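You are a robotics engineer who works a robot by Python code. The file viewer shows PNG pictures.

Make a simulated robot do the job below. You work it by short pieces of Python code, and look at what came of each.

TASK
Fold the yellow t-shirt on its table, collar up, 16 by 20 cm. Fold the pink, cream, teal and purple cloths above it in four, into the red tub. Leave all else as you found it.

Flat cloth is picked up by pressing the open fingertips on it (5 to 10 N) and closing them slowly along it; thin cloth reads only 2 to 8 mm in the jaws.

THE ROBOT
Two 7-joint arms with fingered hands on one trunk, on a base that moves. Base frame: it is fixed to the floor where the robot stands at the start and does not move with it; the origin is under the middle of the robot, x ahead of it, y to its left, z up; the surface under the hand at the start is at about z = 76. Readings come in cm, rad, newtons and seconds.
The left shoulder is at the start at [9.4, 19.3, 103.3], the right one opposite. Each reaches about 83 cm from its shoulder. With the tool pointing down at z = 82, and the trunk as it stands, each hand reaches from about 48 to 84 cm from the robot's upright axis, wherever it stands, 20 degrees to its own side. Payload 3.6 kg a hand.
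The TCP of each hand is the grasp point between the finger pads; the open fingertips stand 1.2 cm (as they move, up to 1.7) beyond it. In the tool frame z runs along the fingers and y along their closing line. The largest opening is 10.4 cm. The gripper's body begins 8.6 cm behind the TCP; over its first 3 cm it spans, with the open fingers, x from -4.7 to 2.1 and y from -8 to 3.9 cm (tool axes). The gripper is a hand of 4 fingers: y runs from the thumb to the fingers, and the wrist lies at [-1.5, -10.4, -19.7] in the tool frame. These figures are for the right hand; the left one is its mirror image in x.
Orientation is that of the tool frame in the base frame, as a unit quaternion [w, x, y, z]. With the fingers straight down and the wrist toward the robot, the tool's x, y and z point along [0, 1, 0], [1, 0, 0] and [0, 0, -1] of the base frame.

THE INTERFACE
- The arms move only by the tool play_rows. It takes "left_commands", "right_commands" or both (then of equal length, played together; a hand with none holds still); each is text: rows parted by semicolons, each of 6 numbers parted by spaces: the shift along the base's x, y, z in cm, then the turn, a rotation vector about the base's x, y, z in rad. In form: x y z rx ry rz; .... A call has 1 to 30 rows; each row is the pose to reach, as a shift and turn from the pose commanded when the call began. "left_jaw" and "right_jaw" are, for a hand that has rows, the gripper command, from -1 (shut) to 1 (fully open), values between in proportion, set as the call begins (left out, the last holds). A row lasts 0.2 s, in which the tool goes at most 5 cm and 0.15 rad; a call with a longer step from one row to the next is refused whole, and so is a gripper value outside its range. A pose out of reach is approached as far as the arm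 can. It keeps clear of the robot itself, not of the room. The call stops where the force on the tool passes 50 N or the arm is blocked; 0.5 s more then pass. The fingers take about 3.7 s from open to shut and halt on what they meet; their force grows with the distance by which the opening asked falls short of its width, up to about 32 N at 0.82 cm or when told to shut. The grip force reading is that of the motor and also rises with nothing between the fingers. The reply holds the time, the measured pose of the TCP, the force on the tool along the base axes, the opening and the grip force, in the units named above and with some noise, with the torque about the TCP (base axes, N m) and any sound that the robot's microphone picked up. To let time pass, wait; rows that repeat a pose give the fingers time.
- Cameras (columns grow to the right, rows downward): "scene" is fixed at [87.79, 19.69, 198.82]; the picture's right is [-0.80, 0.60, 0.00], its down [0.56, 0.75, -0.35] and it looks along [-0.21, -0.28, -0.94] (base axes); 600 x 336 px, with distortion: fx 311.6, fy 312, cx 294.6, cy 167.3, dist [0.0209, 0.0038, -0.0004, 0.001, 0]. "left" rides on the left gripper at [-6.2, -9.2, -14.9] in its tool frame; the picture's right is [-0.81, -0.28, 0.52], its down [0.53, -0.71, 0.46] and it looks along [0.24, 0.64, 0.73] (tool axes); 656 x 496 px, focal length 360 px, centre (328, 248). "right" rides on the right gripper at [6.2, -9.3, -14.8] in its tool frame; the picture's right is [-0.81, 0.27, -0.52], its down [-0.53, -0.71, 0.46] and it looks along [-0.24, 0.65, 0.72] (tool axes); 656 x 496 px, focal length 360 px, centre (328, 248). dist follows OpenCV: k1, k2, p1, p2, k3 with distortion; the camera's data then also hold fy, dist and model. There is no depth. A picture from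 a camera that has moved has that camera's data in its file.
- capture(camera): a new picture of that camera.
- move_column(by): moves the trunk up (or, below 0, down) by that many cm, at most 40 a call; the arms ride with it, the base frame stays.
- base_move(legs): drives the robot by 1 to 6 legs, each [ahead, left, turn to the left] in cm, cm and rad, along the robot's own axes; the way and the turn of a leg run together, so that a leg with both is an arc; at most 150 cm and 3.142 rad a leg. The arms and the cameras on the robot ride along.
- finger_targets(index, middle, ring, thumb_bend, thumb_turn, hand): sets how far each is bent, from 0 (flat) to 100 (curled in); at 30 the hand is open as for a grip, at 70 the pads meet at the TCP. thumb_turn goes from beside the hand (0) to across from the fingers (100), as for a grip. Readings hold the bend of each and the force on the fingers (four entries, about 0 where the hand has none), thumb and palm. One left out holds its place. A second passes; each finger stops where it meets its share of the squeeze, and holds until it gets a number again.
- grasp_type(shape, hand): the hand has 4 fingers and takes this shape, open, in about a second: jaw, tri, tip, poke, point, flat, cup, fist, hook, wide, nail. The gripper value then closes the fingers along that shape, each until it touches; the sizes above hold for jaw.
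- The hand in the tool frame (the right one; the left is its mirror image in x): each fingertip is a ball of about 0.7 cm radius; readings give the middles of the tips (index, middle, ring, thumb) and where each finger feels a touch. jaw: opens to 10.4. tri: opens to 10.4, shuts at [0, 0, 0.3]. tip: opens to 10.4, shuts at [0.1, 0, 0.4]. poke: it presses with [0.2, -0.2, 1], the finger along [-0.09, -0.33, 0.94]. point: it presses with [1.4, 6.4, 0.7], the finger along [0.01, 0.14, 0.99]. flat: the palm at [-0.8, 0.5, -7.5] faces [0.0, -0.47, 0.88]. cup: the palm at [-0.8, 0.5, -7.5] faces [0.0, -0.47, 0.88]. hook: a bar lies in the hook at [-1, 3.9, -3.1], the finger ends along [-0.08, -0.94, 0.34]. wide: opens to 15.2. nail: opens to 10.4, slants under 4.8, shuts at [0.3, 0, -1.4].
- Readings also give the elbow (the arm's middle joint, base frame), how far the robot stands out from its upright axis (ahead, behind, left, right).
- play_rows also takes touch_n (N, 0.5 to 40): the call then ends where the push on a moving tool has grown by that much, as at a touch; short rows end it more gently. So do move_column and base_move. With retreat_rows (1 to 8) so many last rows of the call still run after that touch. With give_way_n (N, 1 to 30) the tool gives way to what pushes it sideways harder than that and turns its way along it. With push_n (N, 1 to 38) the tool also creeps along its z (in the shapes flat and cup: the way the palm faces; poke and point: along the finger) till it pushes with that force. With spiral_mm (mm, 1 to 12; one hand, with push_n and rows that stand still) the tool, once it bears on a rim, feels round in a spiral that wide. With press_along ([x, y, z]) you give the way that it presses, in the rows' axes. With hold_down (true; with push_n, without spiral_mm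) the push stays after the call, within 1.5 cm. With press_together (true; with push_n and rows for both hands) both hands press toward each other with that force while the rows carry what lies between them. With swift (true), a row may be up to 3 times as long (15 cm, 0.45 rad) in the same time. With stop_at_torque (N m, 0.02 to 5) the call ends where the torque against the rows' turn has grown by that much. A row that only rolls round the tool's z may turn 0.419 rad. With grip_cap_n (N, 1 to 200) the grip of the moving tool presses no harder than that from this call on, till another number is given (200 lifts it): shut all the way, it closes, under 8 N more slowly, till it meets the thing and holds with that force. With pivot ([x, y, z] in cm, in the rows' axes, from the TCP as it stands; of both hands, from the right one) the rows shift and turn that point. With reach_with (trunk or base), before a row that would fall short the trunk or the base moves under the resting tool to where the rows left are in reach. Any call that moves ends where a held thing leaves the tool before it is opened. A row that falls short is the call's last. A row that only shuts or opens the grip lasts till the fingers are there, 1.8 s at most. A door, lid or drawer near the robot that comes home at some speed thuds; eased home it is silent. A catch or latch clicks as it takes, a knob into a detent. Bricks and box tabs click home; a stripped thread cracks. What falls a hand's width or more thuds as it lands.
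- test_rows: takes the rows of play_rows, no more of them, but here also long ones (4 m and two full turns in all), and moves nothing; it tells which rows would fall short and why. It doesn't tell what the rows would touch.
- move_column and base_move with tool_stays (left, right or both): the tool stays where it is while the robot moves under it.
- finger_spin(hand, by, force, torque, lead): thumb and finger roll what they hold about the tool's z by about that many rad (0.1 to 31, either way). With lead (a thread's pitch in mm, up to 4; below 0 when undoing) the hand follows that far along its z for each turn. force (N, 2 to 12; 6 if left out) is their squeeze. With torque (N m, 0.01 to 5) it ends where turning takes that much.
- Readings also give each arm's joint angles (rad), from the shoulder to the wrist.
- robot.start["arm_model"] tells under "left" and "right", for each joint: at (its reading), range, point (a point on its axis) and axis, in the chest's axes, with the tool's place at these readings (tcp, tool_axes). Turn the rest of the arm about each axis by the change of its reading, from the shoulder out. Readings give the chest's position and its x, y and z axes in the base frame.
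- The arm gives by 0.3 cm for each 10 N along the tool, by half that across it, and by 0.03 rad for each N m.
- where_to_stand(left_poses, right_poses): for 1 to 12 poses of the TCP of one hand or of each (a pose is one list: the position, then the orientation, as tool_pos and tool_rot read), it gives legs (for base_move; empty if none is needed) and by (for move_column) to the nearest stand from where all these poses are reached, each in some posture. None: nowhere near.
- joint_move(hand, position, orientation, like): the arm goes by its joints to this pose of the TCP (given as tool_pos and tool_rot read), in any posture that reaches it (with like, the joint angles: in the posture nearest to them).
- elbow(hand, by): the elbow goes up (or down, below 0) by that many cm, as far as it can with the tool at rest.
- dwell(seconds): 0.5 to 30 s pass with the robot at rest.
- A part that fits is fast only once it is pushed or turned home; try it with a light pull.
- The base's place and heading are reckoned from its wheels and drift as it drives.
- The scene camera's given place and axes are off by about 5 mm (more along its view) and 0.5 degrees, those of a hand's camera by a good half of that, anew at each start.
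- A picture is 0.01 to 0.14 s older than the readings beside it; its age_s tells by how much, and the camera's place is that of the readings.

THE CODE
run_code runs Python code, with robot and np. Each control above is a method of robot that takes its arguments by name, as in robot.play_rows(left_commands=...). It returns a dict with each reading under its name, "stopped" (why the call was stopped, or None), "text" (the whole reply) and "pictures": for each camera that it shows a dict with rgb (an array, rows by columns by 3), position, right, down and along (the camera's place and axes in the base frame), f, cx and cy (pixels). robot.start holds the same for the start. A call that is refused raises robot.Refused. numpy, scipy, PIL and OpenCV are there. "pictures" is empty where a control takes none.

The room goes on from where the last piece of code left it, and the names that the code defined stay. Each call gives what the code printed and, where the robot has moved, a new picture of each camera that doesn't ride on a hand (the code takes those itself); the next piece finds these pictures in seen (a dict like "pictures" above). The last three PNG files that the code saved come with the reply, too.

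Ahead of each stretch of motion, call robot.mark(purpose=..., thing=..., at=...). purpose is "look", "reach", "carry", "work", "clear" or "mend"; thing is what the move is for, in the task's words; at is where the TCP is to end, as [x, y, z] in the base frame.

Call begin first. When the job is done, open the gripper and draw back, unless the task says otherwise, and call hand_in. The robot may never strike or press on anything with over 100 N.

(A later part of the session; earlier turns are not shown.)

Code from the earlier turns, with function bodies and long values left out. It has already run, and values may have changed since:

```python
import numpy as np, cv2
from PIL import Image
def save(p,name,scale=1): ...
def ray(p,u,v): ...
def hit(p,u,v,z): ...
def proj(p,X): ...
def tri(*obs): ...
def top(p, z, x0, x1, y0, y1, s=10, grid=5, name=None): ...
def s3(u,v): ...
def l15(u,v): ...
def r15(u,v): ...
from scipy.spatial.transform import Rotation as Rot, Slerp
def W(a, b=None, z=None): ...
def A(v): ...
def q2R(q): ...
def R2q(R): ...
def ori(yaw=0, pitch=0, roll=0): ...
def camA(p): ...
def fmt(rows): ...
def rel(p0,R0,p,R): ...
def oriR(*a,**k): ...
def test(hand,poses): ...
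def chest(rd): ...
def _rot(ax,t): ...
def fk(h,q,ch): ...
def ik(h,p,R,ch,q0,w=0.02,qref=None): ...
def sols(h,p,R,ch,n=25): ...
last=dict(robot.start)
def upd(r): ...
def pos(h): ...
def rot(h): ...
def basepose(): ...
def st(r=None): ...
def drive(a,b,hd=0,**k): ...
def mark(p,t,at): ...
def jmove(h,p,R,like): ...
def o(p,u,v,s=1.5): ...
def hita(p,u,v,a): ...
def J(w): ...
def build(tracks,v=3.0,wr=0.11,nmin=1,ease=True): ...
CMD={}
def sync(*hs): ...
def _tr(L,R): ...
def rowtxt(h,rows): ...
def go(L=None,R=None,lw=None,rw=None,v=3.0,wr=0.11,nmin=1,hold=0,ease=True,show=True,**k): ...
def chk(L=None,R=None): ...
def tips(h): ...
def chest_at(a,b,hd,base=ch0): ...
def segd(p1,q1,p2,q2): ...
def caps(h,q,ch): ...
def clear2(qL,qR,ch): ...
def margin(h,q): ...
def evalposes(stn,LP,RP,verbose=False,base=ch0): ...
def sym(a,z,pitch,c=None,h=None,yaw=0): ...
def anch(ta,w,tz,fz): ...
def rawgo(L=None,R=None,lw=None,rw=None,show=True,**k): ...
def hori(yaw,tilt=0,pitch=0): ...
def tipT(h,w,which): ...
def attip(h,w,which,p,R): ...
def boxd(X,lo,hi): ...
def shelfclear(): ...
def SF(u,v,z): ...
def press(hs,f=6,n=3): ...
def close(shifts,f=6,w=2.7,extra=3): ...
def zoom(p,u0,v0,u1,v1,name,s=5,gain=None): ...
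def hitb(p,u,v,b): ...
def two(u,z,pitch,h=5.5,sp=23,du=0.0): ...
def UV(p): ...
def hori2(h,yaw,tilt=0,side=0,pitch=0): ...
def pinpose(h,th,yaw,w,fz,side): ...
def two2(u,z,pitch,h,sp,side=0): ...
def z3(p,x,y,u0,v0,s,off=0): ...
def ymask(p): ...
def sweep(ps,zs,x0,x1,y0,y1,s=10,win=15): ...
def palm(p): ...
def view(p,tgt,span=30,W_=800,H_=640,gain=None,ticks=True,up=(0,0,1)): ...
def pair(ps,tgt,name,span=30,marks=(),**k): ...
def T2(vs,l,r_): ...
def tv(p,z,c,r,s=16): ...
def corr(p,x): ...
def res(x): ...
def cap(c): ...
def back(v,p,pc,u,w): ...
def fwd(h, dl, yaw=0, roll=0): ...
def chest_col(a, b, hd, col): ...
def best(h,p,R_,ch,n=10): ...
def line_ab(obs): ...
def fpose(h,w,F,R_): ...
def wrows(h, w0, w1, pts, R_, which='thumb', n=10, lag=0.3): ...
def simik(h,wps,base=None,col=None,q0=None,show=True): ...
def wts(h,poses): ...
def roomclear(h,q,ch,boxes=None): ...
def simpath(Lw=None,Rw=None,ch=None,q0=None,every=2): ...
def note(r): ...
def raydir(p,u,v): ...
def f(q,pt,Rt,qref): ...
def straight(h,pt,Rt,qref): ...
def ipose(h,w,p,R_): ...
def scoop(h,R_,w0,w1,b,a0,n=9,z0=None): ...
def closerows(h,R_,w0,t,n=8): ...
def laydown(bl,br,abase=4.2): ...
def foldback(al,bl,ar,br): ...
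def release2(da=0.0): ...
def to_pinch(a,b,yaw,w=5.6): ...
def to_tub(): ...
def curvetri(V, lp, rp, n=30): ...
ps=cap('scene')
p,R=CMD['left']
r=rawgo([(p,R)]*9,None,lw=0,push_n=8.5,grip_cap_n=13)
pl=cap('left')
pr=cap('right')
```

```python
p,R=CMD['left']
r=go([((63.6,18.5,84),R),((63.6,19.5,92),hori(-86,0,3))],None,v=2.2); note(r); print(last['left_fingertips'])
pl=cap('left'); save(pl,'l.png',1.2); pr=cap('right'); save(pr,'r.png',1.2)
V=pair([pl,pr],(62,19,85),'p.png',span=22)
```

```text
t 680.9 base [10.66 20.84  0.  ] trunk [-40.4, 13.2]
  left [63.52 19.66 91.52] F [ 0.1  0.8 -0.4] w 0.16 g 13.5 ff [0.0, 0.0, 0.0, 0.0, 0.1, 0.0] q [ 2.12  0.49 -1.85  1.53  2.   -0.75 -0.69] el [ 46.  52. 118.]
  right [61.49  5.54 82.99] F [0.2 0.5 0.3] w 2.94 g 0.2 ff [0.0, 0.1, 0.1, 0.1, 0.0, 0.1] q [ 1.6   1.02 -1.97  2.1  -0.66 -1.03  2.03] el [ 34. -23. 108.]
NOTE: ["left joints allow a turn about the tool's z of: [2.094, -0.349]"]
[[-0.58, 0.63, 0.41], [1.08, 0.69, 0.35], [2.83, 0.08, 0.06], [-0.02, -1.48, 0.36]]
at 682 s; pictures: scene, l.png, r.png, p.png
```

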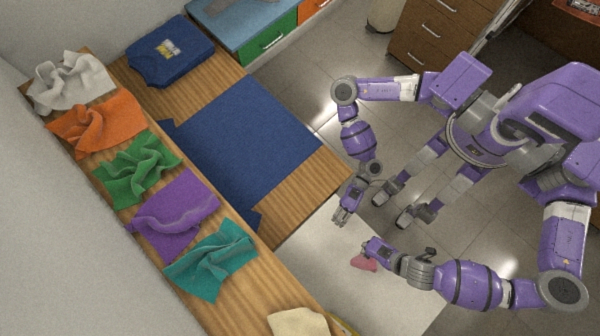

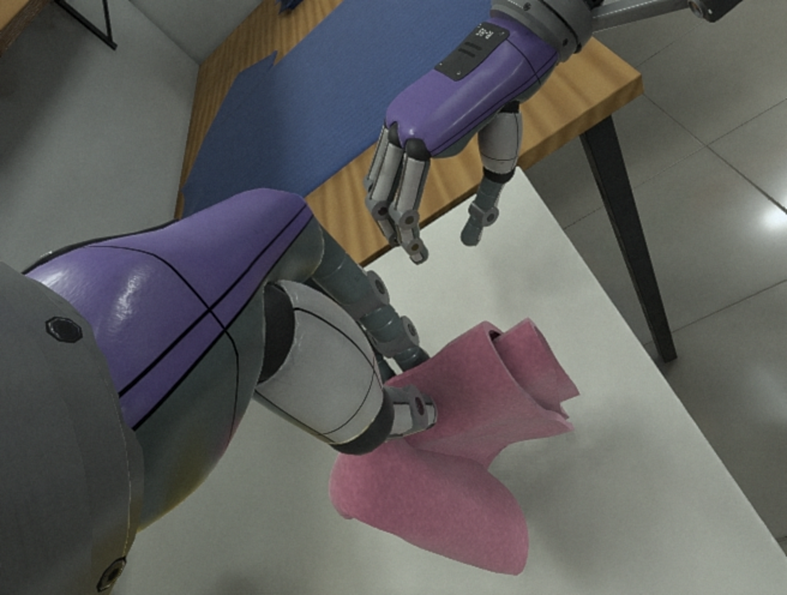

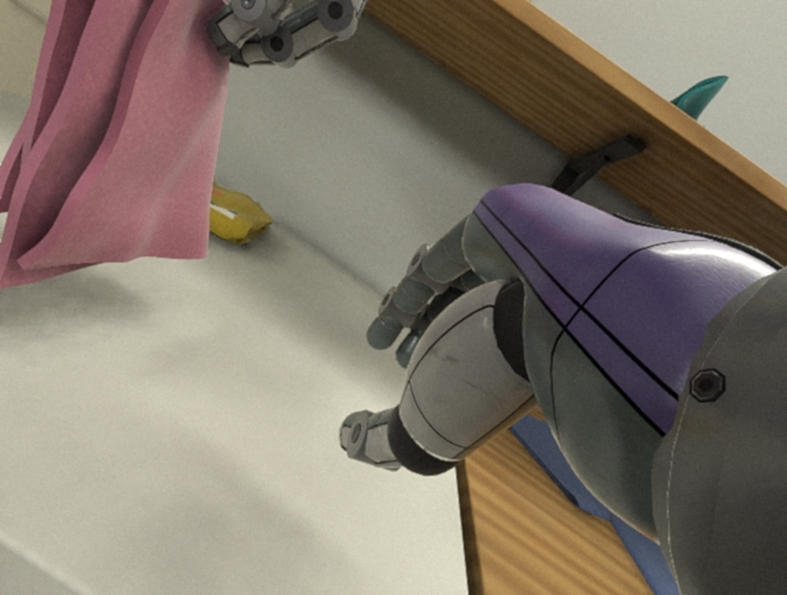

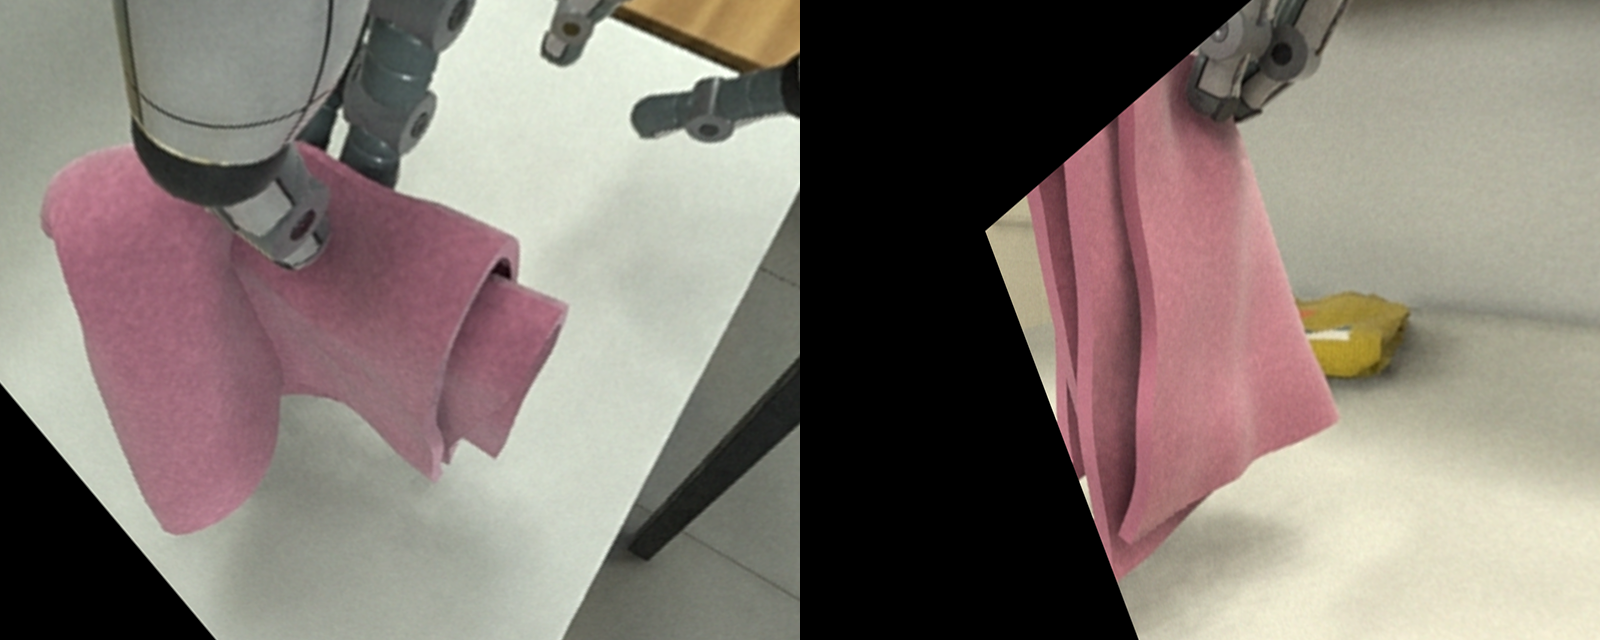

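```python
mark('carry','pink cloth',(85,41.8,125))
r=to_tub()
pl=cap('left'); save(pl,'l.png',1.2); pr=cap('right'); save(pr,'r.png',1.2)
```

```text
every row is in reach
NOTE: ["left joints allow a turn about the tool's z of: [2.443, -2.618]", "right joints allow a turn about the tool's z of: [2.443, 0.0]"]
t 687.8 base [24.48 22.17 -0.  ] trunk [-40.4, 13.3]
  left [ 84.74  41.83 124.55] F [-0.3  0.   0.3] w 0.0 g 13.0 ff [0.1, 0.1, 0.0, 0.0, 0.0, 0.0] q [ 2.66  0.92 -1.68  1.86  1.09 -1.18  1.05] el [ 49.  65. 129.]
  right [ 81.8   11.86 123.04] F [-0.3  0.7  0.2] w 2.94 g 0.1 ff [0.0, 0.0, 0.0, 0.0, 0.0, 0.1] q [ 2.64  1.04 -1.81  2.02  1.05 -0.5   0.91] el [ 47. -23. 126.]
[[-0.71, 0.42, 0.43], [1.11, 0.94, 0.66], [2.85, 0.22, 0.1], [0.75, -1.27, 0.31]]
at 689 s; pictures: scene, l.png, r.png
```

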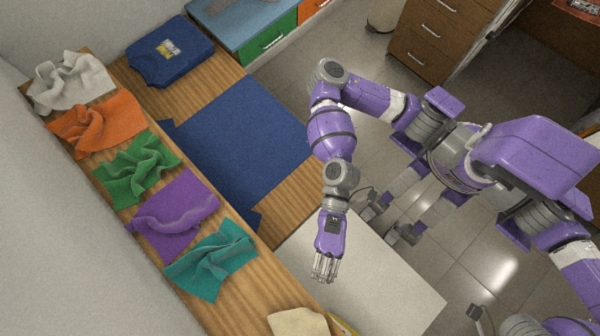

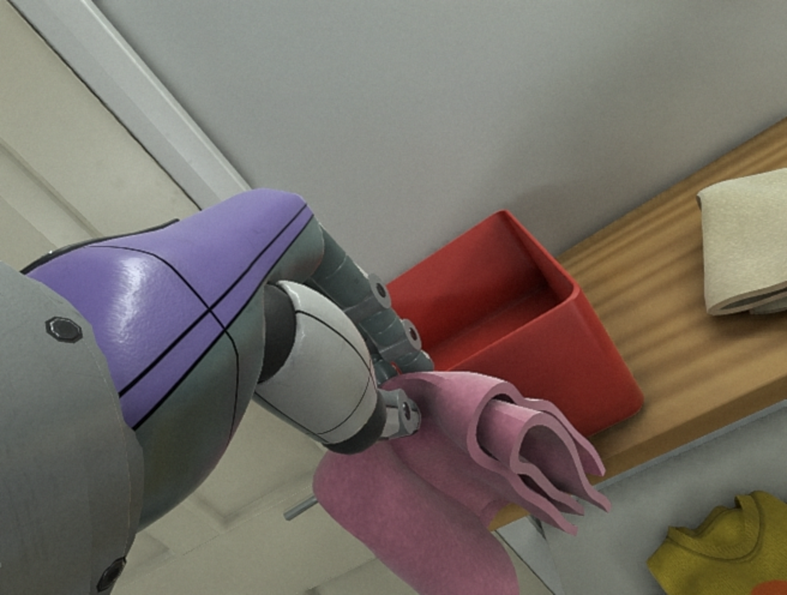

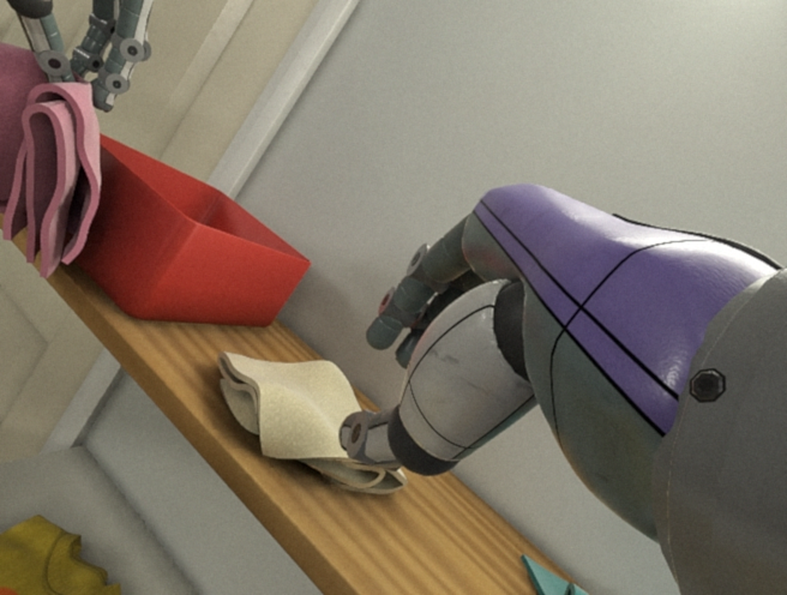

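```python
k=1.2
print('rim near right',tri((pl,578/k,288/k),(pr,193/k,222/k)),'far right',tri((pl,503/k,210/k),(pr,310/k,264/k)))
print('corners',tri((pl,572/k,534/k),(pr,8/k,238/k)),tri((pl,608/k,510/k),(pr,47/k,277/k)),tri((pl,602/k,476/k),(pr,70/k,263/k)))
print('ridge ends',tri((pl,497/k,383/k),(pr,40/k,88/k)),tri((pl,531/k,416/k),(pr,32/k,105/k)))
```

```text
rim near right (array([ 90.1,  33.2, 120.5]), [0.09, 0.09]) far right (array([108. ,  33. , 120.2]), [0.01, 0.01])
corners (array([ 83.7,  39.9, 112.9]), [0.03, 0.03]) (array([ 85.6,  38. , 111.1]), [0.32, 0.32]) (array([ 86.1,  37.3, 113. ]), [0.29, 0.29])
ridge ends (array([ 80.7,  38.1, 124.2]), [0.77, 0.77]) (array([ 80.4,  37.7, 122.9]), [0.51, 0.51])
at 689 s; pictures: none, as the robot has not moved
```

```python
def intub(b,zend,aend=103.6,z4=119):
    Lw=[((89,b,124.5),hori(0,0,26)),((94,b,123.4),hori(0,0,22)),((98.5,b,121.7),hori(0,0,17)),((aend-1.7,b,z4),hori(0,0,14))]
    r=chk(Lw+[((aend,b,zend),hori(0,0,14))],None)
    if 'every row' not in r['text']: return None
    r=go(Lw,None,v=2.0); note(r); return r
mark('carry','pink cloth',(103.6,41.2,114.4))
r=intub(41.2,114.4); print(last['left_fingertips'])
pl=cap('left'); save(pl,'l.png',1.2)
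```

```text
every row is in reach
t 692.2 base [24.5  22.18 -0.  ] trunk [-40.4, 13.3]
  left [101.95  41.17 118.97] F [-0.2  0.5  0.1] w 0.0 g 13.3 ff [0.0, 0.1, 0.0, 0.0, 0.1, 0.0] q [ 2.39  0.32 -1.6   0.63  1.41 -1.02  0.36] el [ 60.  49. 127.]
  right [ 81.87  11.89 123.03] F [-0.3  0.6  0.4] w 2.94 g 0.0 ff [0.0, 0.0, 0.0, 0.0, 0.0, 0.0] q [ 2.64  1.04 -1.81  2.02  1.05 -0.5   0.91] el [ 47. -23. 126.]
NOTE: ["left joints allow a turn about the tool's z of: [0.175, -0.524]"]
[[-0.62, 0.24, 0.35], [1.15, 0.88, 0.49], [2.8, 0.09, 0.1], [0.75, -1.27, 0.31]]
at 692 s; pictures: scene, l.png
```

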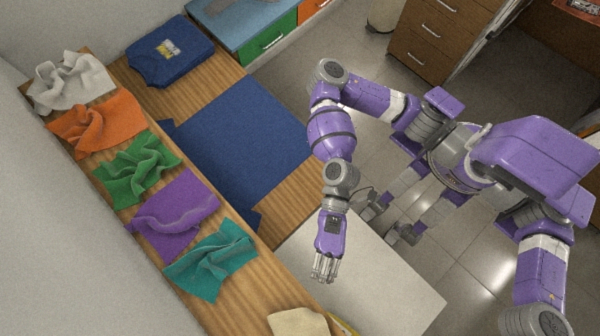

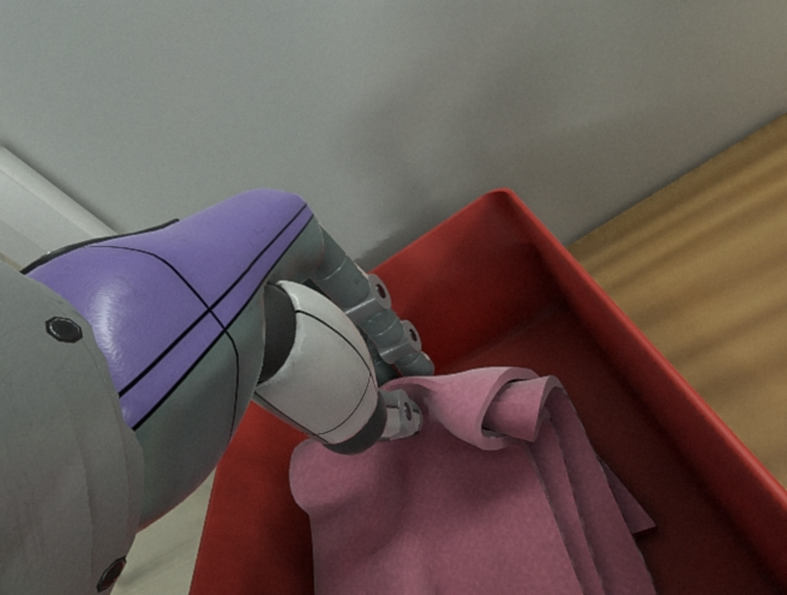

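```python
r=go([((103.6,41.2,114.4),hori(0,0,14))],None,v=1.0,touch_n=4); note(r)
p2=cap('left'); save(p2,'l.png',1.2)
print(hit(pl,655/1.2,526/1.2,111.8).round(1))
```

```text
t 694.6 base [24.5  22.18 -0.  ] trunk [-40.4, 13.3]
  left [103.68  41.19 114.56] F [0.7 0.7 3.1] w 0.0 g 12.9 ff [0.1, 0.0, 0.0, 0.0, 0.1, 0.2] q [ 2.3   0.28 -1.58  0.54  1.39 -0.95  0.32] el [ 61.  47. 124.]
  right [ 81.87  11.85 123.02] F [-0.   0.6  0.4] w 2.94 g 0.0 ff [0.0, 0.0, 0.1, 0.1, 0.1, 0.0] q [ 2.64  1.04 -1.81  2.02  1.05 -0.5   0.91] el [ 47. -23. 126.]
NOTE: ["left joints allow a turn about the tool's z of: [0.175, -0.524]"]
[ 95.8  35.6 111.8]
at 695 s; pictures: scene, l.png
```

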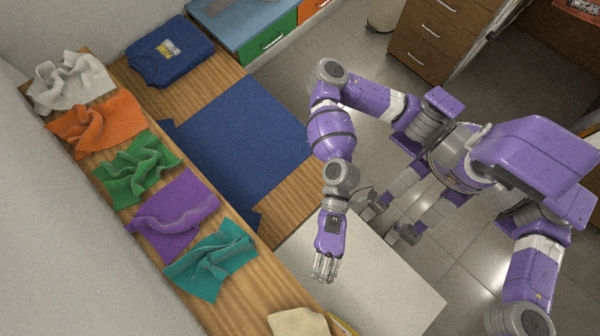

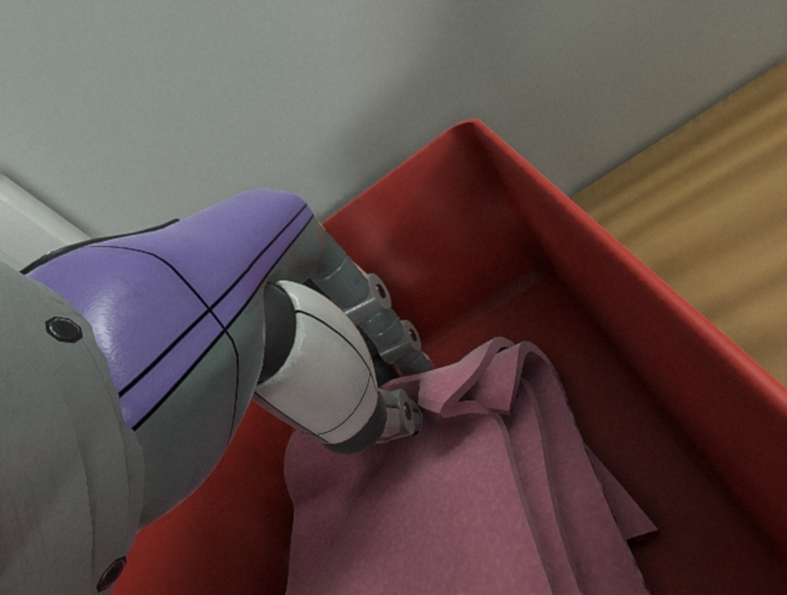

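```python
mark('clear','pink cloth',(96,42.5,127))
p,R=CMD['left']
r=go([p+[0,0,0.4],p+[-0.2,0,1.0]],None,lw=2.8,v=0.2,nmin=6,ease=False,show=False)
r=go([(p+[-1,0,5],R),((100,42,123.5),hori(0,0,11))],None,v=2.0,show=False)
p2=cap('left')
r=go([((95.5,43,127),hori(0,0,7))],None,v=2.5)
p3=cap('left'); save(p3,'l.png',1.5); V=pair([p2,p3],(98,41,113),'p.png',span=22)
```

```text
t 699.4 base [24.5  22.18 -0.  ] trunk [-40.4, 13.3]
  left [ 95.59  43.01 126.99] F [0.5 0.4 0.4] w 3.02 g 0.0 ff [0.1, 0.0, 0.1, 0.1, 0.0, 0.0] q [ 2.56  0.35 -1.58  0.62  1.5  -1.31  0.28] el [ 58.  49. 132.]
  right [ 81.89  11.85 123.01] F [-0.1  0.7  0.4] w 2.94 g 0.0 ff [0.0, 0.0, 0.1, 0.0, 0.1, 0.1] q [ 2.64  1.04 -1.81  2.02  1.05 -0.5   0.91] el [ 47. -23. 126.]
at 699 s; pictures: scene, l.png, p.png
```

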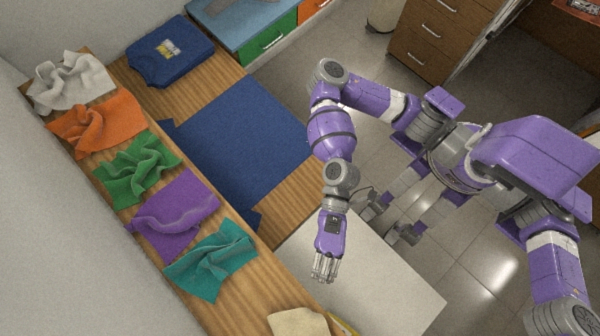

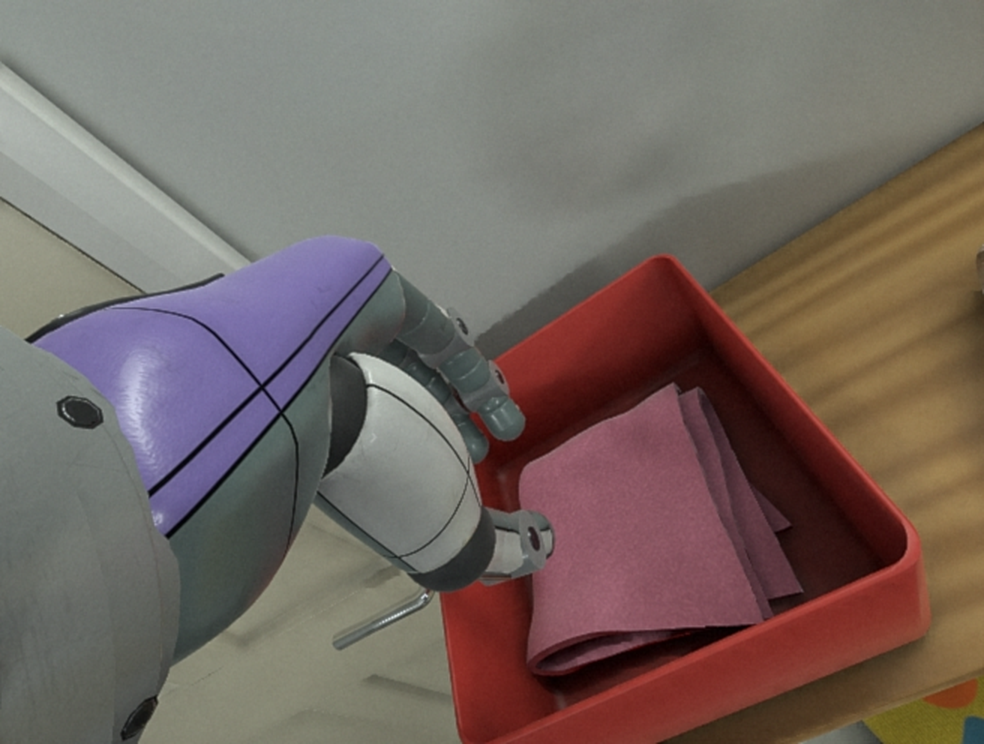

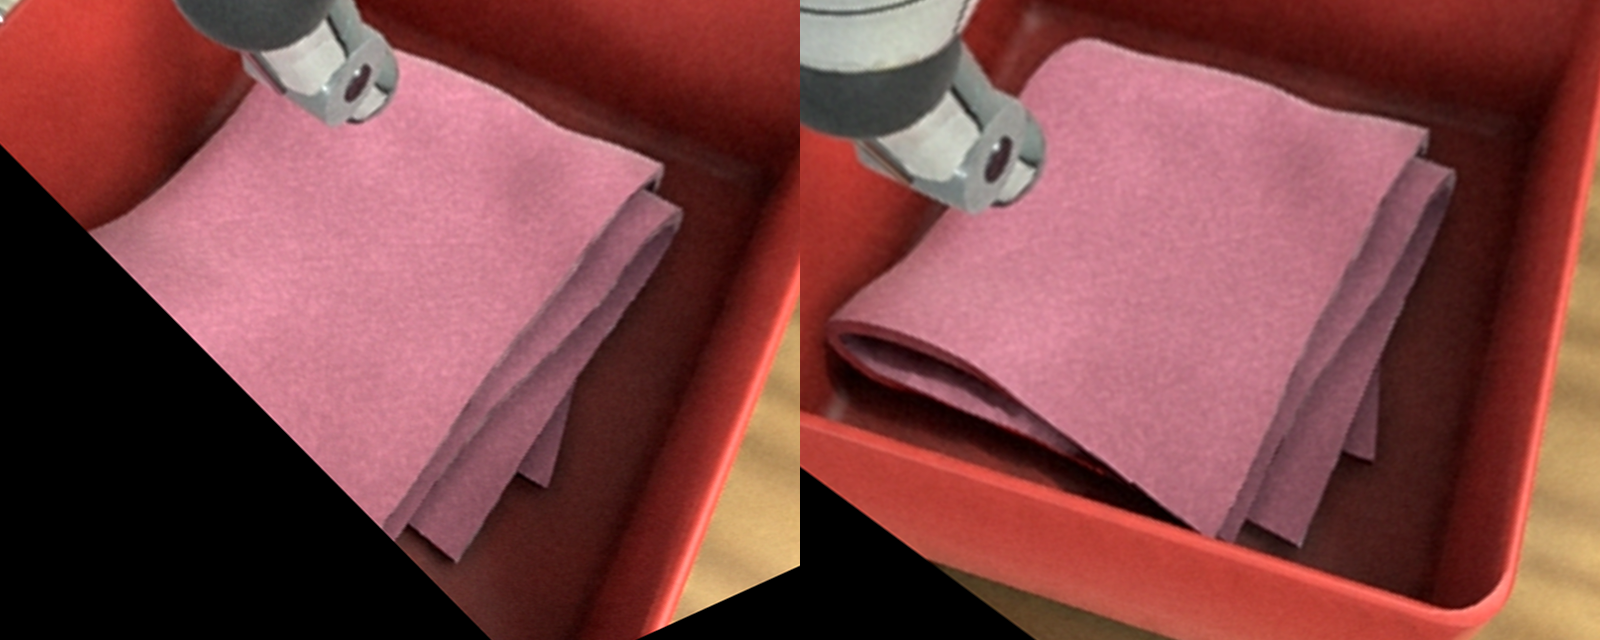

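```python
print('C4',T2(V,(547,486),(1373,459)),'C3',T2(V,(458,560),(1300,544)))
print('ridge out',T2(V,(662,164),(1427,130)),'in',T2(V,(682,209),(1454,171)))
for nm,uv,z in (('C1',(1218-800,537),113.0),('C2',(1235-800,541),112.5),('foldnear',(830-800,322),115.0),('foldfar',(1075-800,40),115)):
    print(nm,hit(V[1],*uv,z).round(1))
zoom(p3,440,320,560,450,'z.png',s=7)
```

```text
C4 (array([ 96. ,  35.5, 111.7]), [0.03, 0.03]) C3 (array([ 93.1,  36.8, 111.6]), [0.01, 0.01])
ridge out (array([104.9,  36.4, 114.7]), [0.03, 0.03]) in (array([104. ,  35.4, 114.3]), [0.03, 0.03])
C1 [ 92.3  38.8 113. ]
C2 [ 92.5  38.4 112.5]
foldnear [ 94.2  49.7 115. ]
foldfar [104.7  46.9 115. ]
at 699 s; pictures: z.png
```

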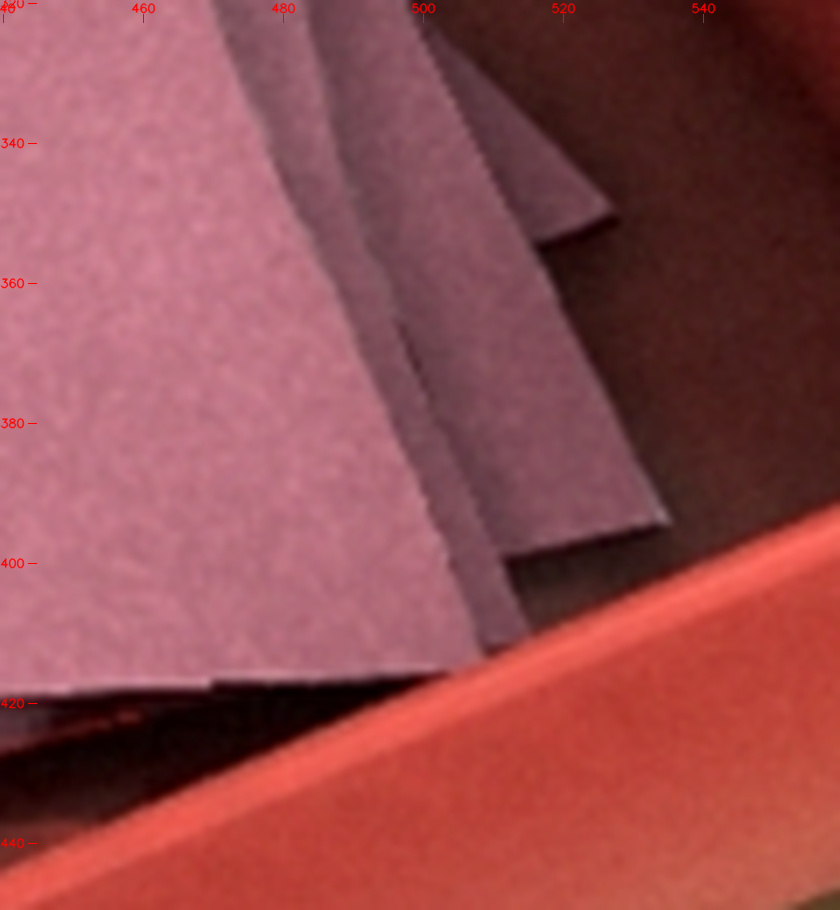

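```python
RL=hori(0,0,7)
mark('mend','pink cloth',(96.4,39.1,113.8))
Lw=[((96.2,40,121),RL),((96.4,39.1,116.5),RL),((96.4,39.1,114.3),RL)]
r=chk(Lw,None)
if 'every row' in r['text']:
    r=go(Lw,None,v=2.2,hold=2); note(r); print(tips('left').round(1))
    p4=cap('left'); save(p4,'l.png',1.5)
```

```text
every row is in reach
t 702.1 base [24.5  22.18 -0.  ] trunk [-40.4, 13.3]
  left [ 96.53  39.11 114.24] F [0.1 0.3 0.5] w 2.54 g 3.4 ff [0.1, 0.0, 0.0, 0.0, 0.0, 0.0] q [ 2.39  0.49 -1.67  1.05  1.36 -1.13  0.63] el [ 59.  53. 126.]
  right [ 81.88  11.87 123.01] F [-0.1  0.7  0.5] w 2.94 g 0.0 ff [0.0, 0.0, 0.0, 0.0, 0.0, 0.0] q [ 2.64  1.04 -1.81  2.02  1.05 -0.5   0.91] el [ 47. -23. 126.]
NOTE: ["left joints allow a turn about the tool's z of: [0.873, -1.047]"]
[[ 98.2  38.5 114.2]
 [ 98.3  40.2 114.1]
 [ 98.1  41.8 114.4]
 [ 95.4  39.  114. ]]
at 702 s; pictures: scene, l.png
```

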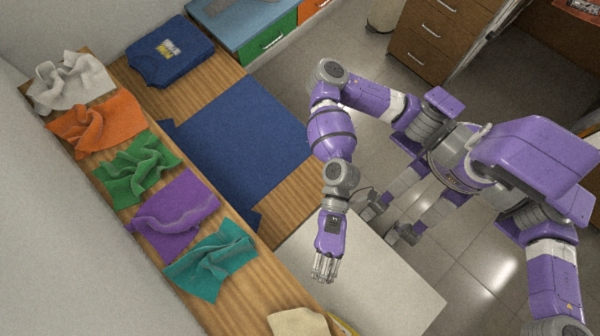

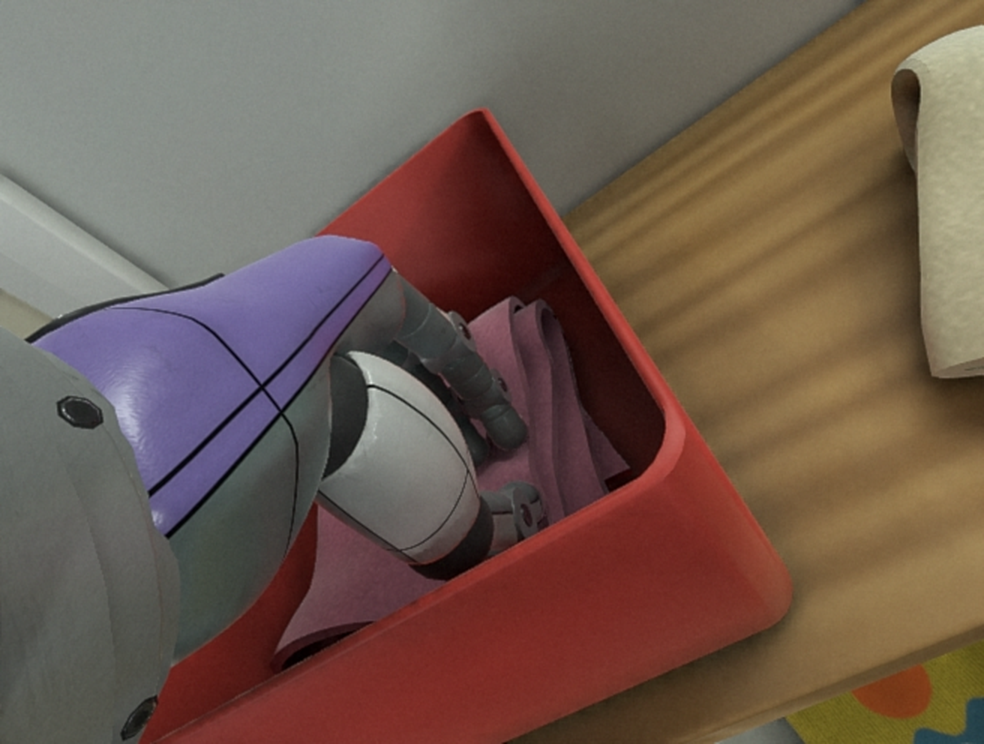

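```python
print(last['left_fingertips'],last['left_bend'],last['left_wrist_force'],last['left_torque'])
for P,lab in ((p3,'before'),(p4,'now')):
    im=P['rgb'].copy()
    c=np.array([(90.1,33.2,120.45),(108.1,33.1,120.45),(108.1,51.2,120.45),(90.1,51.2,120.45)])
    im=cv2.resize(im,None,fx=1.5,fy=1.5,interpolation=cv2.INTER_CUBIC)
    for i in range(4):
        for t in np.linspace(0,1,15):
            u,v=proj(P,c[i]*(1-t)+c[(i+1)%4]*t)*1.5; cv2.circle(im,(int(u),int(v)),2,(0,255,255),-1)
    Image.fromarray(im).save(lab+'.png')
```

```text
[[-0.58, 1.61, 0.24], [1.14, 1.75, 0.38], [2.66, 1.56, 0.0], [-0.1, -1.19, 0.06]] [64.0, 62.0, 63.0, 62.0, 100.0] [0.1, 0.3, 0.5] [-0.05, 0.01, -0.03]
at 702 s; pictures: before.png, now.png
```

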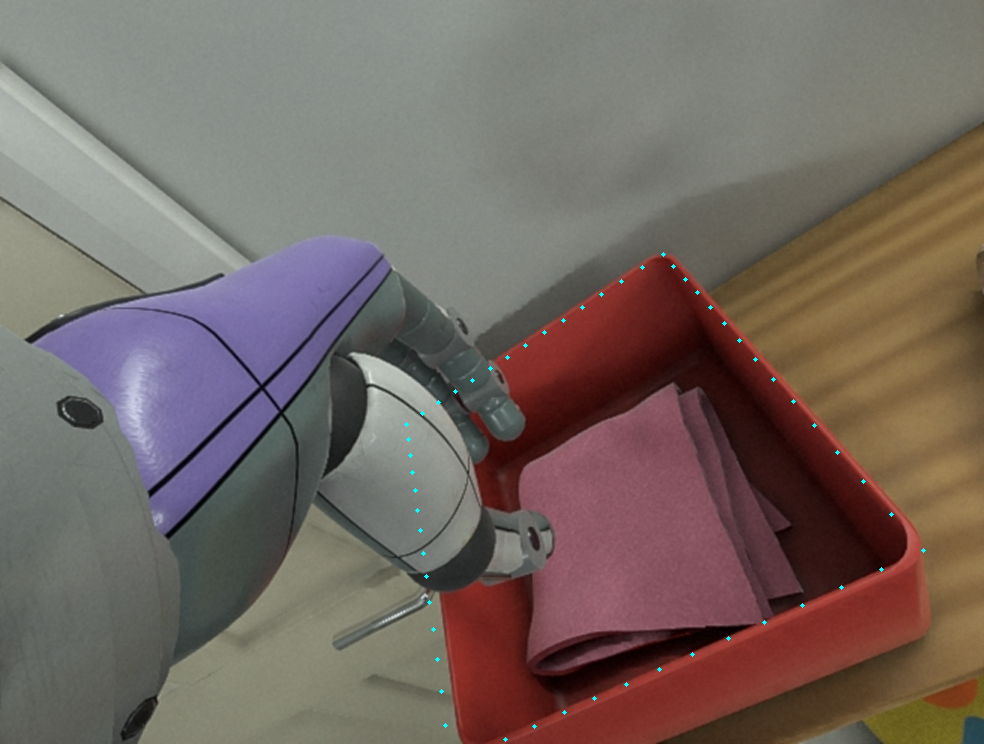

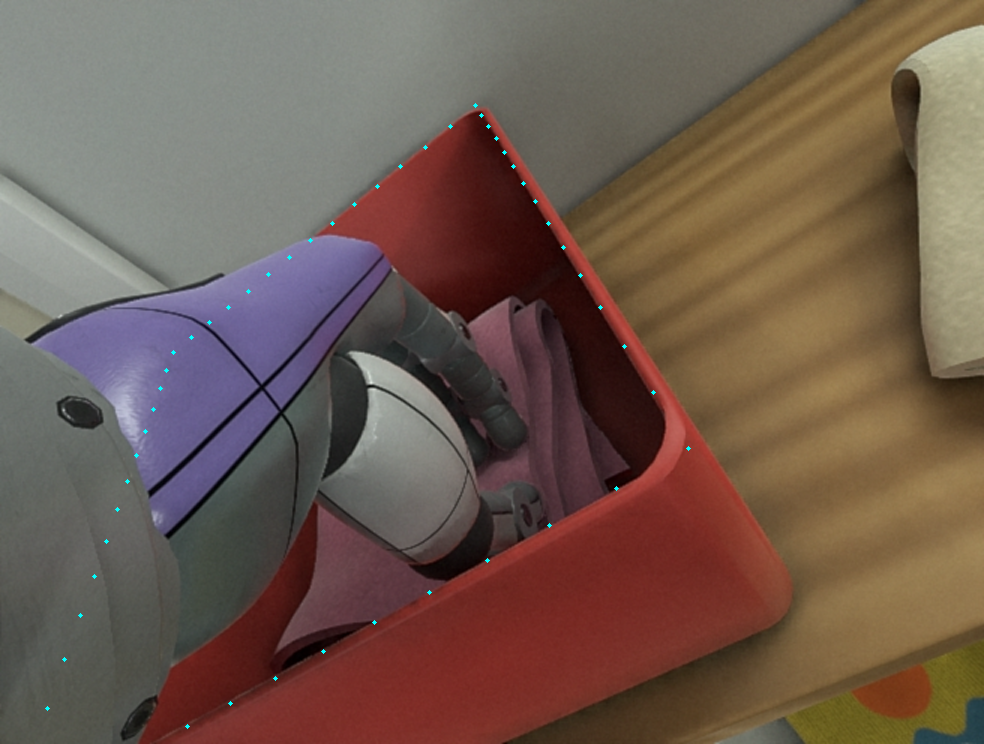

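```python
r=go([((96.6,39.1,113.55),RL)],None,v=0.4,hold=2,ease=False); print(tips('left').round(1))
p5=cap('left'); save(p5,'l.png',1.5)
```

```text
t 703.0 base [24.5  22.18 -0.  ] trunk [-40.4, 13.3]
  left [ 96.65  39.08 113.74] F [-0.1  0.1  4.8] w 2.0 g 0.7 ff [0.0, 0.1, 0.1, 0.0, 0.0, 0.0] q [ 2.38  0.49 -1.66  1.06  1.35 -1.12  0.64] el [ 59.  54. 126.]
  right [ 81.84  11.87 123.03] F [-0.   0.7  0.6] w 2.94 g 0.1 ff [0.0, 0.1, 0.1, 0.1, 0.0, 0.0] q [ 2.64  1.04 -1.81  2.02  1.05 -0.5   0.91] el [ 47. -23. 126.]
[[ 98.3  38.5 113.5]
 [ 98.3  40.2 113.5]
 [ 97.8  41.8 113.9]
 [ 95.2  39.  113.3]]
at 703 s; pictures: scene, l.png
```

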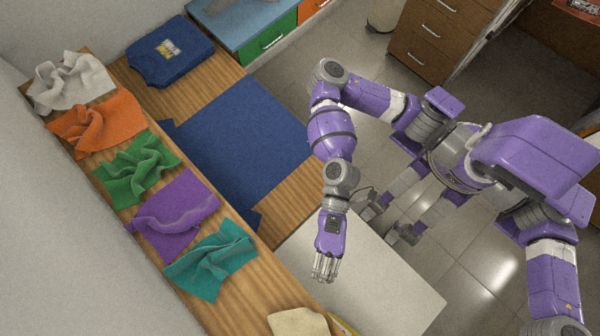

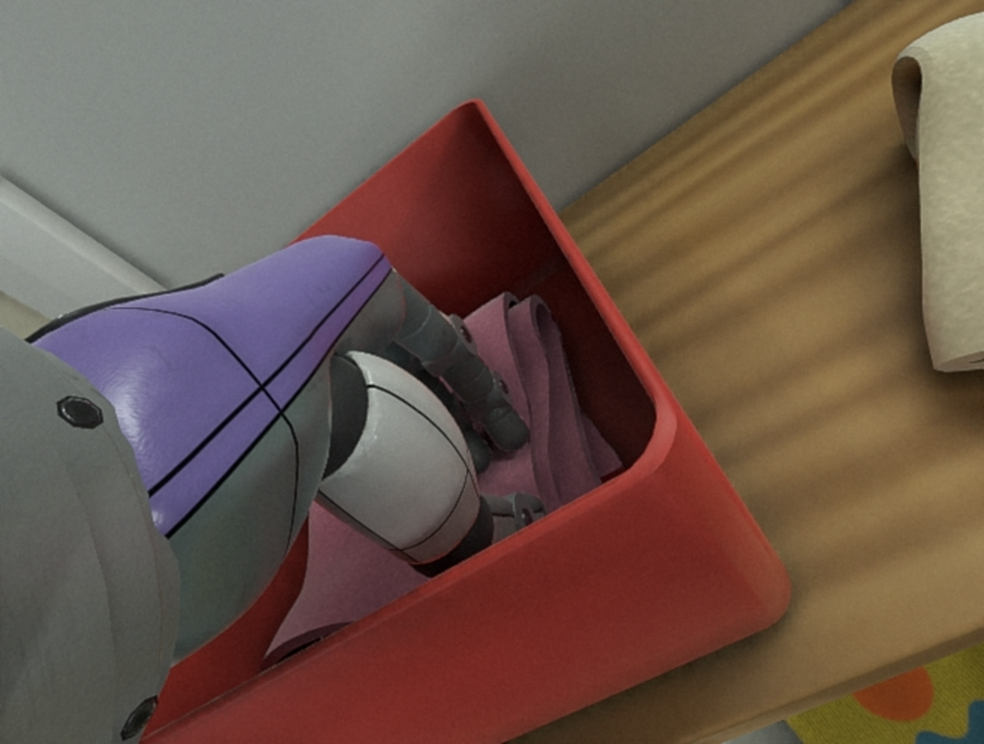

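```python
piv=np.array((104.7,47,0)); p0=np.array((96.6,39.1,113.95))
def arc(t):
    Rz=Rot.from_rotvec([0,0,np.radians(t)]); d=p0-piv; return (piv+Rz.apply(d),hori(t,0,7))
r=rawgo([arc(0)]+[arc(t) for t in np.linspace(2,13,7)]+[arc(13)],None); print(tips('left').round(1))
p6=cap('left'); save(p6,'l.png',1.5)
```

```text
t 705.1 base [24.5  22.18 -0.  ] trunk [-40.4, 13.3]
  left [ 98.59  37.5  113.97] F [-1.1  0.5  1.6] w 1.97 g 0.9 ff [0.1, 0.0, 0.1, 0.0, 0.1, 0.0] q [ 2.39  0.33 -1.72  0.86  1.31 -1.18  0.84] el [ 60.  49. 127.]
  right [ 81.85  11.88 123.  ] F [-0.3  0.9  1. ] w 2.94 g 0.2 ff [0.1, 0.0, 0.0, 0.0, 0.1, 0.1] q [ 2.63  1.04 -1.81  2.02  1.04 -0.5   0.92] el [ 47. -23. 126.]
[[100.4  37.3 113.9]
 [ 99.8  38.9 113.8]
 [ 99.   40.4 114. ]
 [ 97.   37.1 113.4]]
at 705 s; pictures: scene, l.png
```

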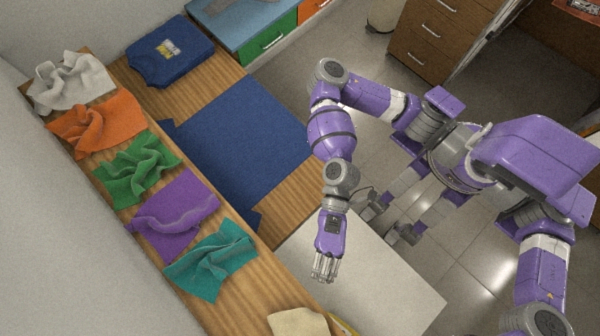

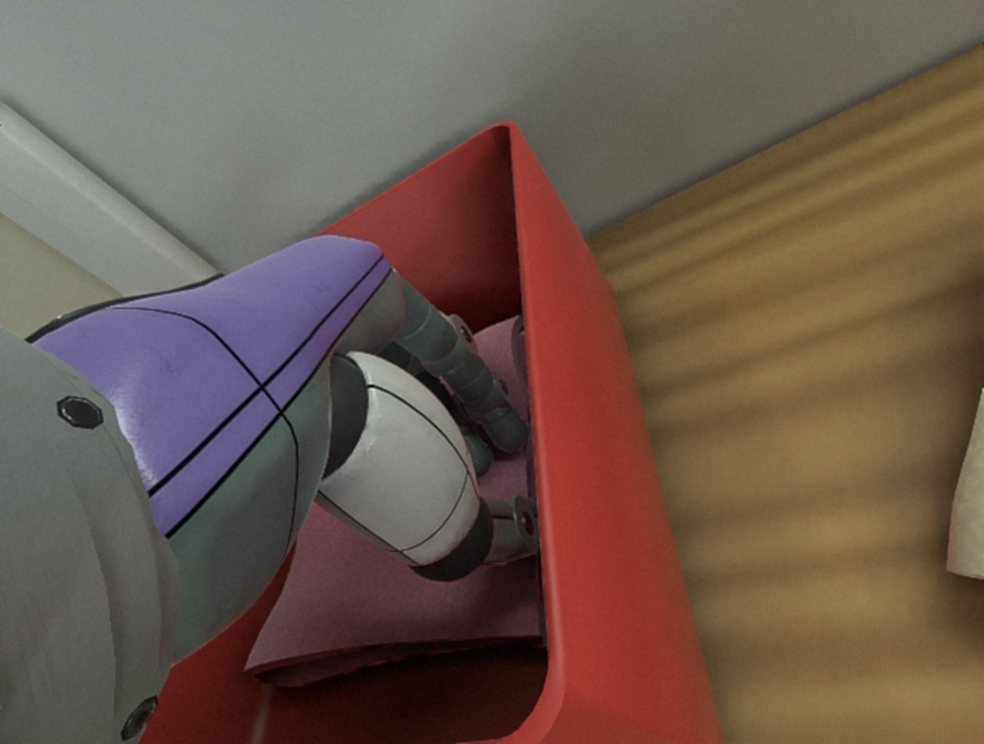

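```python
p,R=CMD['left']
r=go([(p+[0,0.1,3],R),((98.5,42,122),hori(4,0,7))],None,v=2.0,show=False)
p2=cap('left')
r=go([((95.5,43,127),hori(0,0,7))],None,v=2.5)
p3=cap('left'); save(p3,'l.png',1.5); V=pair([p2,p3],(99,40,113),'p.png',span=22)
```

```text
t: 706.4
left_tool_pos: [93.39, 49.52, 118.21]
left_tool_rot: [0.046, 0.587, 0.807, 0.039]
left_wrist_force: [0.5, 0.1, 0.5]
left_torque: [-0.02, 0.1, -0.01]
left_width: 2.9
left_grip_force: 0.1
left_shape: jaw
left_bend: [59.0, 59.0, 60.0, 59.0, 100.0]
left_finger forces: [0.0, 0.1, 0.0, 0.0, 0.0, 0.1]
left_fingertips: [[-0.61, 2.07, 0.39], [1.15, 2.0, 0.33], [2.7, 2.2, 0.03], [-0.01, -2.06, 0.32]]
left_joint angles: [2.429, 0.279, -1.662, 0.724, 1.358, -1.22, 0.682]
left_elbow: [53.8, 54.1, 128.1]
right_tool_pos: [79.85, 21.61, 123.03]
right_tool_rot: [0.151, 0.397, 0.846, 0.323]
right_wrist
t 708.2 base [24.5  22.18 -0.  ] trunk [-40.4, 13.2]
  left [ 95.46  42.99 127.02] F [0.2 0.3 0.1] w 2.92 g 0.1 ff [0.0, 0.0, 0.0, 0.0, 0.0, 0.0] q [ 2.54  0.35 -1.53  0.62  1.46 -1.33  0.28] el [ 58.  49. 131.]
  right [ 81.88  11.88 123.01] F [-0.1  0.9  0.7] w 2.94 g 0.1 ff [0.1, 0.1, 0.0, 0.0, 0.0, 0.0] q [ 2.63  1.04 -1.81  2.02  1.04 -0.5   0.91] el [ 47. -23. 126.]
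at 708 s; pictures: scene, l.png, p.png
```

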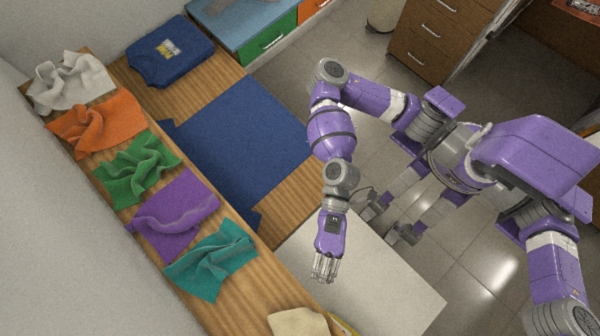

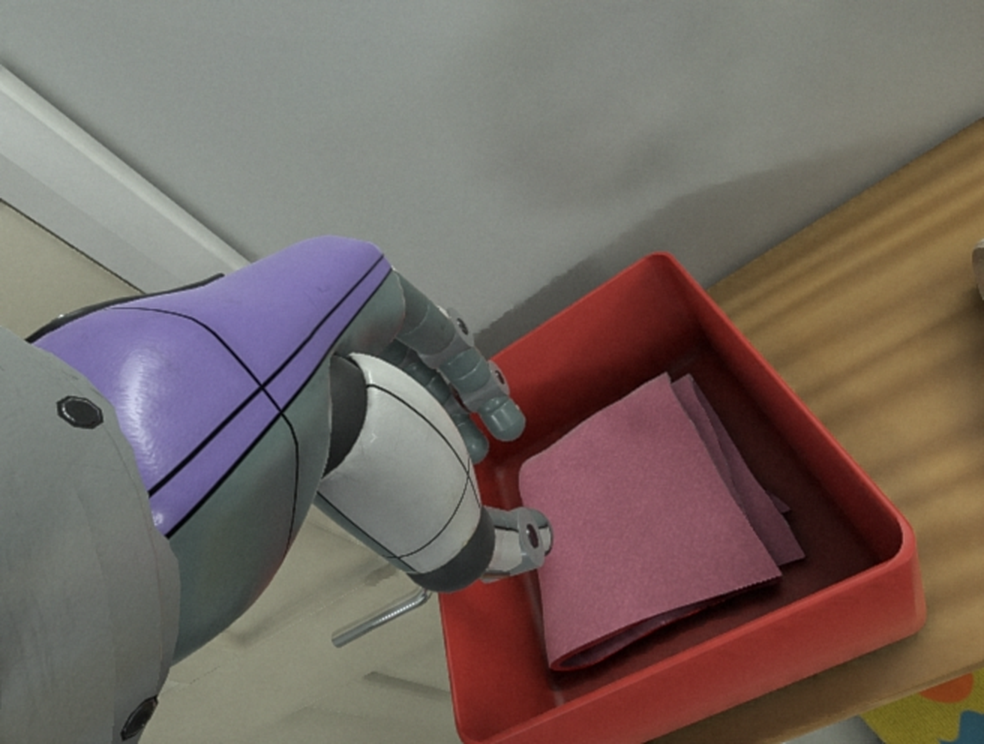

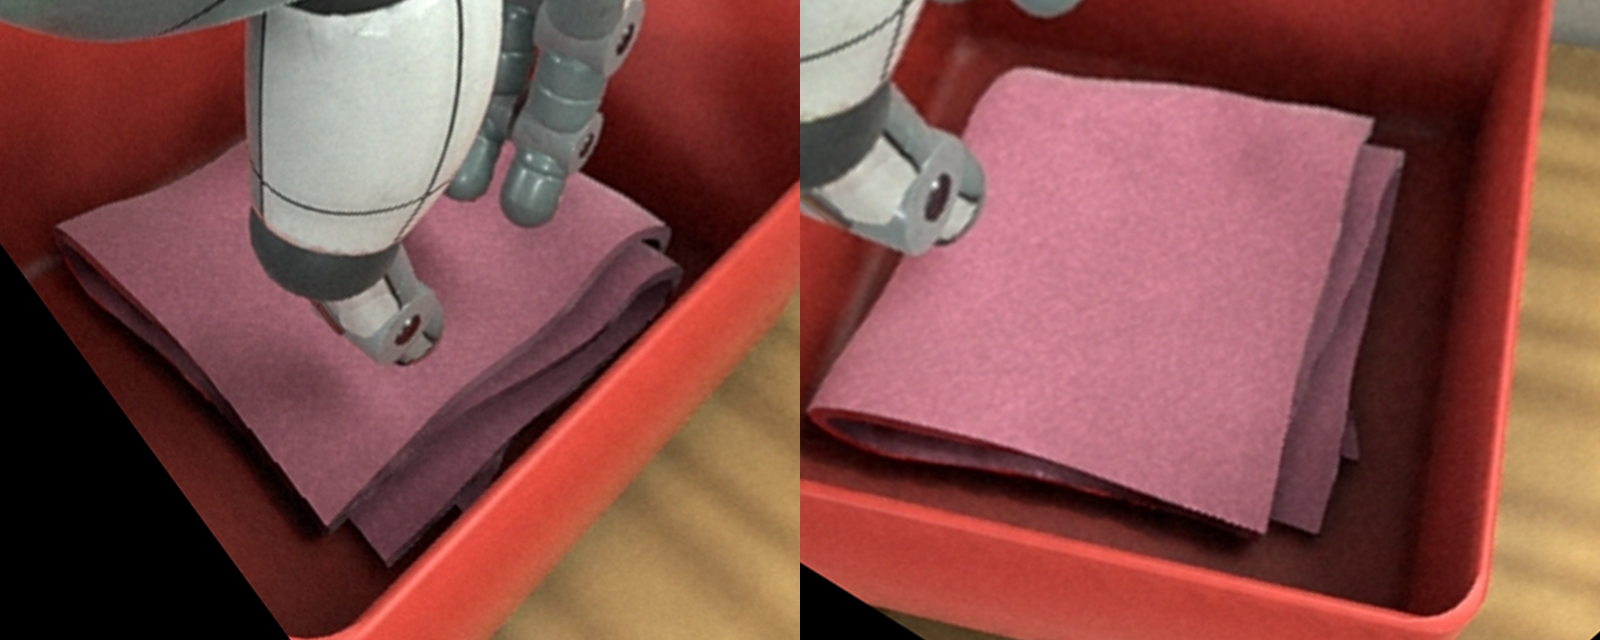

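```python
print('C1',T2(V,(330,527),(1266,531)),'C3',T2(V,(387,565),(1317,532)))
print('C4',hit(V[1],1358-800,459,111.7).round(1))
print('ridge out',T2(V,(667,228),(1373,119)),'in',T2(V,(682,270),(1404,151)),'foldnear',T2(V,(56,229),(808,410)))
print([l for l in last['text'].split('\n') if 'stops' in l])
```

```text
C1 (array([ 93.6,  37.1, 112.7]), [0.01, 0.01]) C3 (array([ 94.2,  35.8, 111.5]), [0.01, 0.01])
C4 [ 96.4  35.1 111.7]
ridge out (array([106.2,  36.3, 113.8]), [0.01, 0.01]) in (array([105.5,  35.3, 113.4]), [0.01, 0.01]) foldnear (array([ 94.2,  49.5, 113.2]), [0.06, 0.06])
['stops so far: 1']
at 708 s; pictures: none, as the robot has not moved
```

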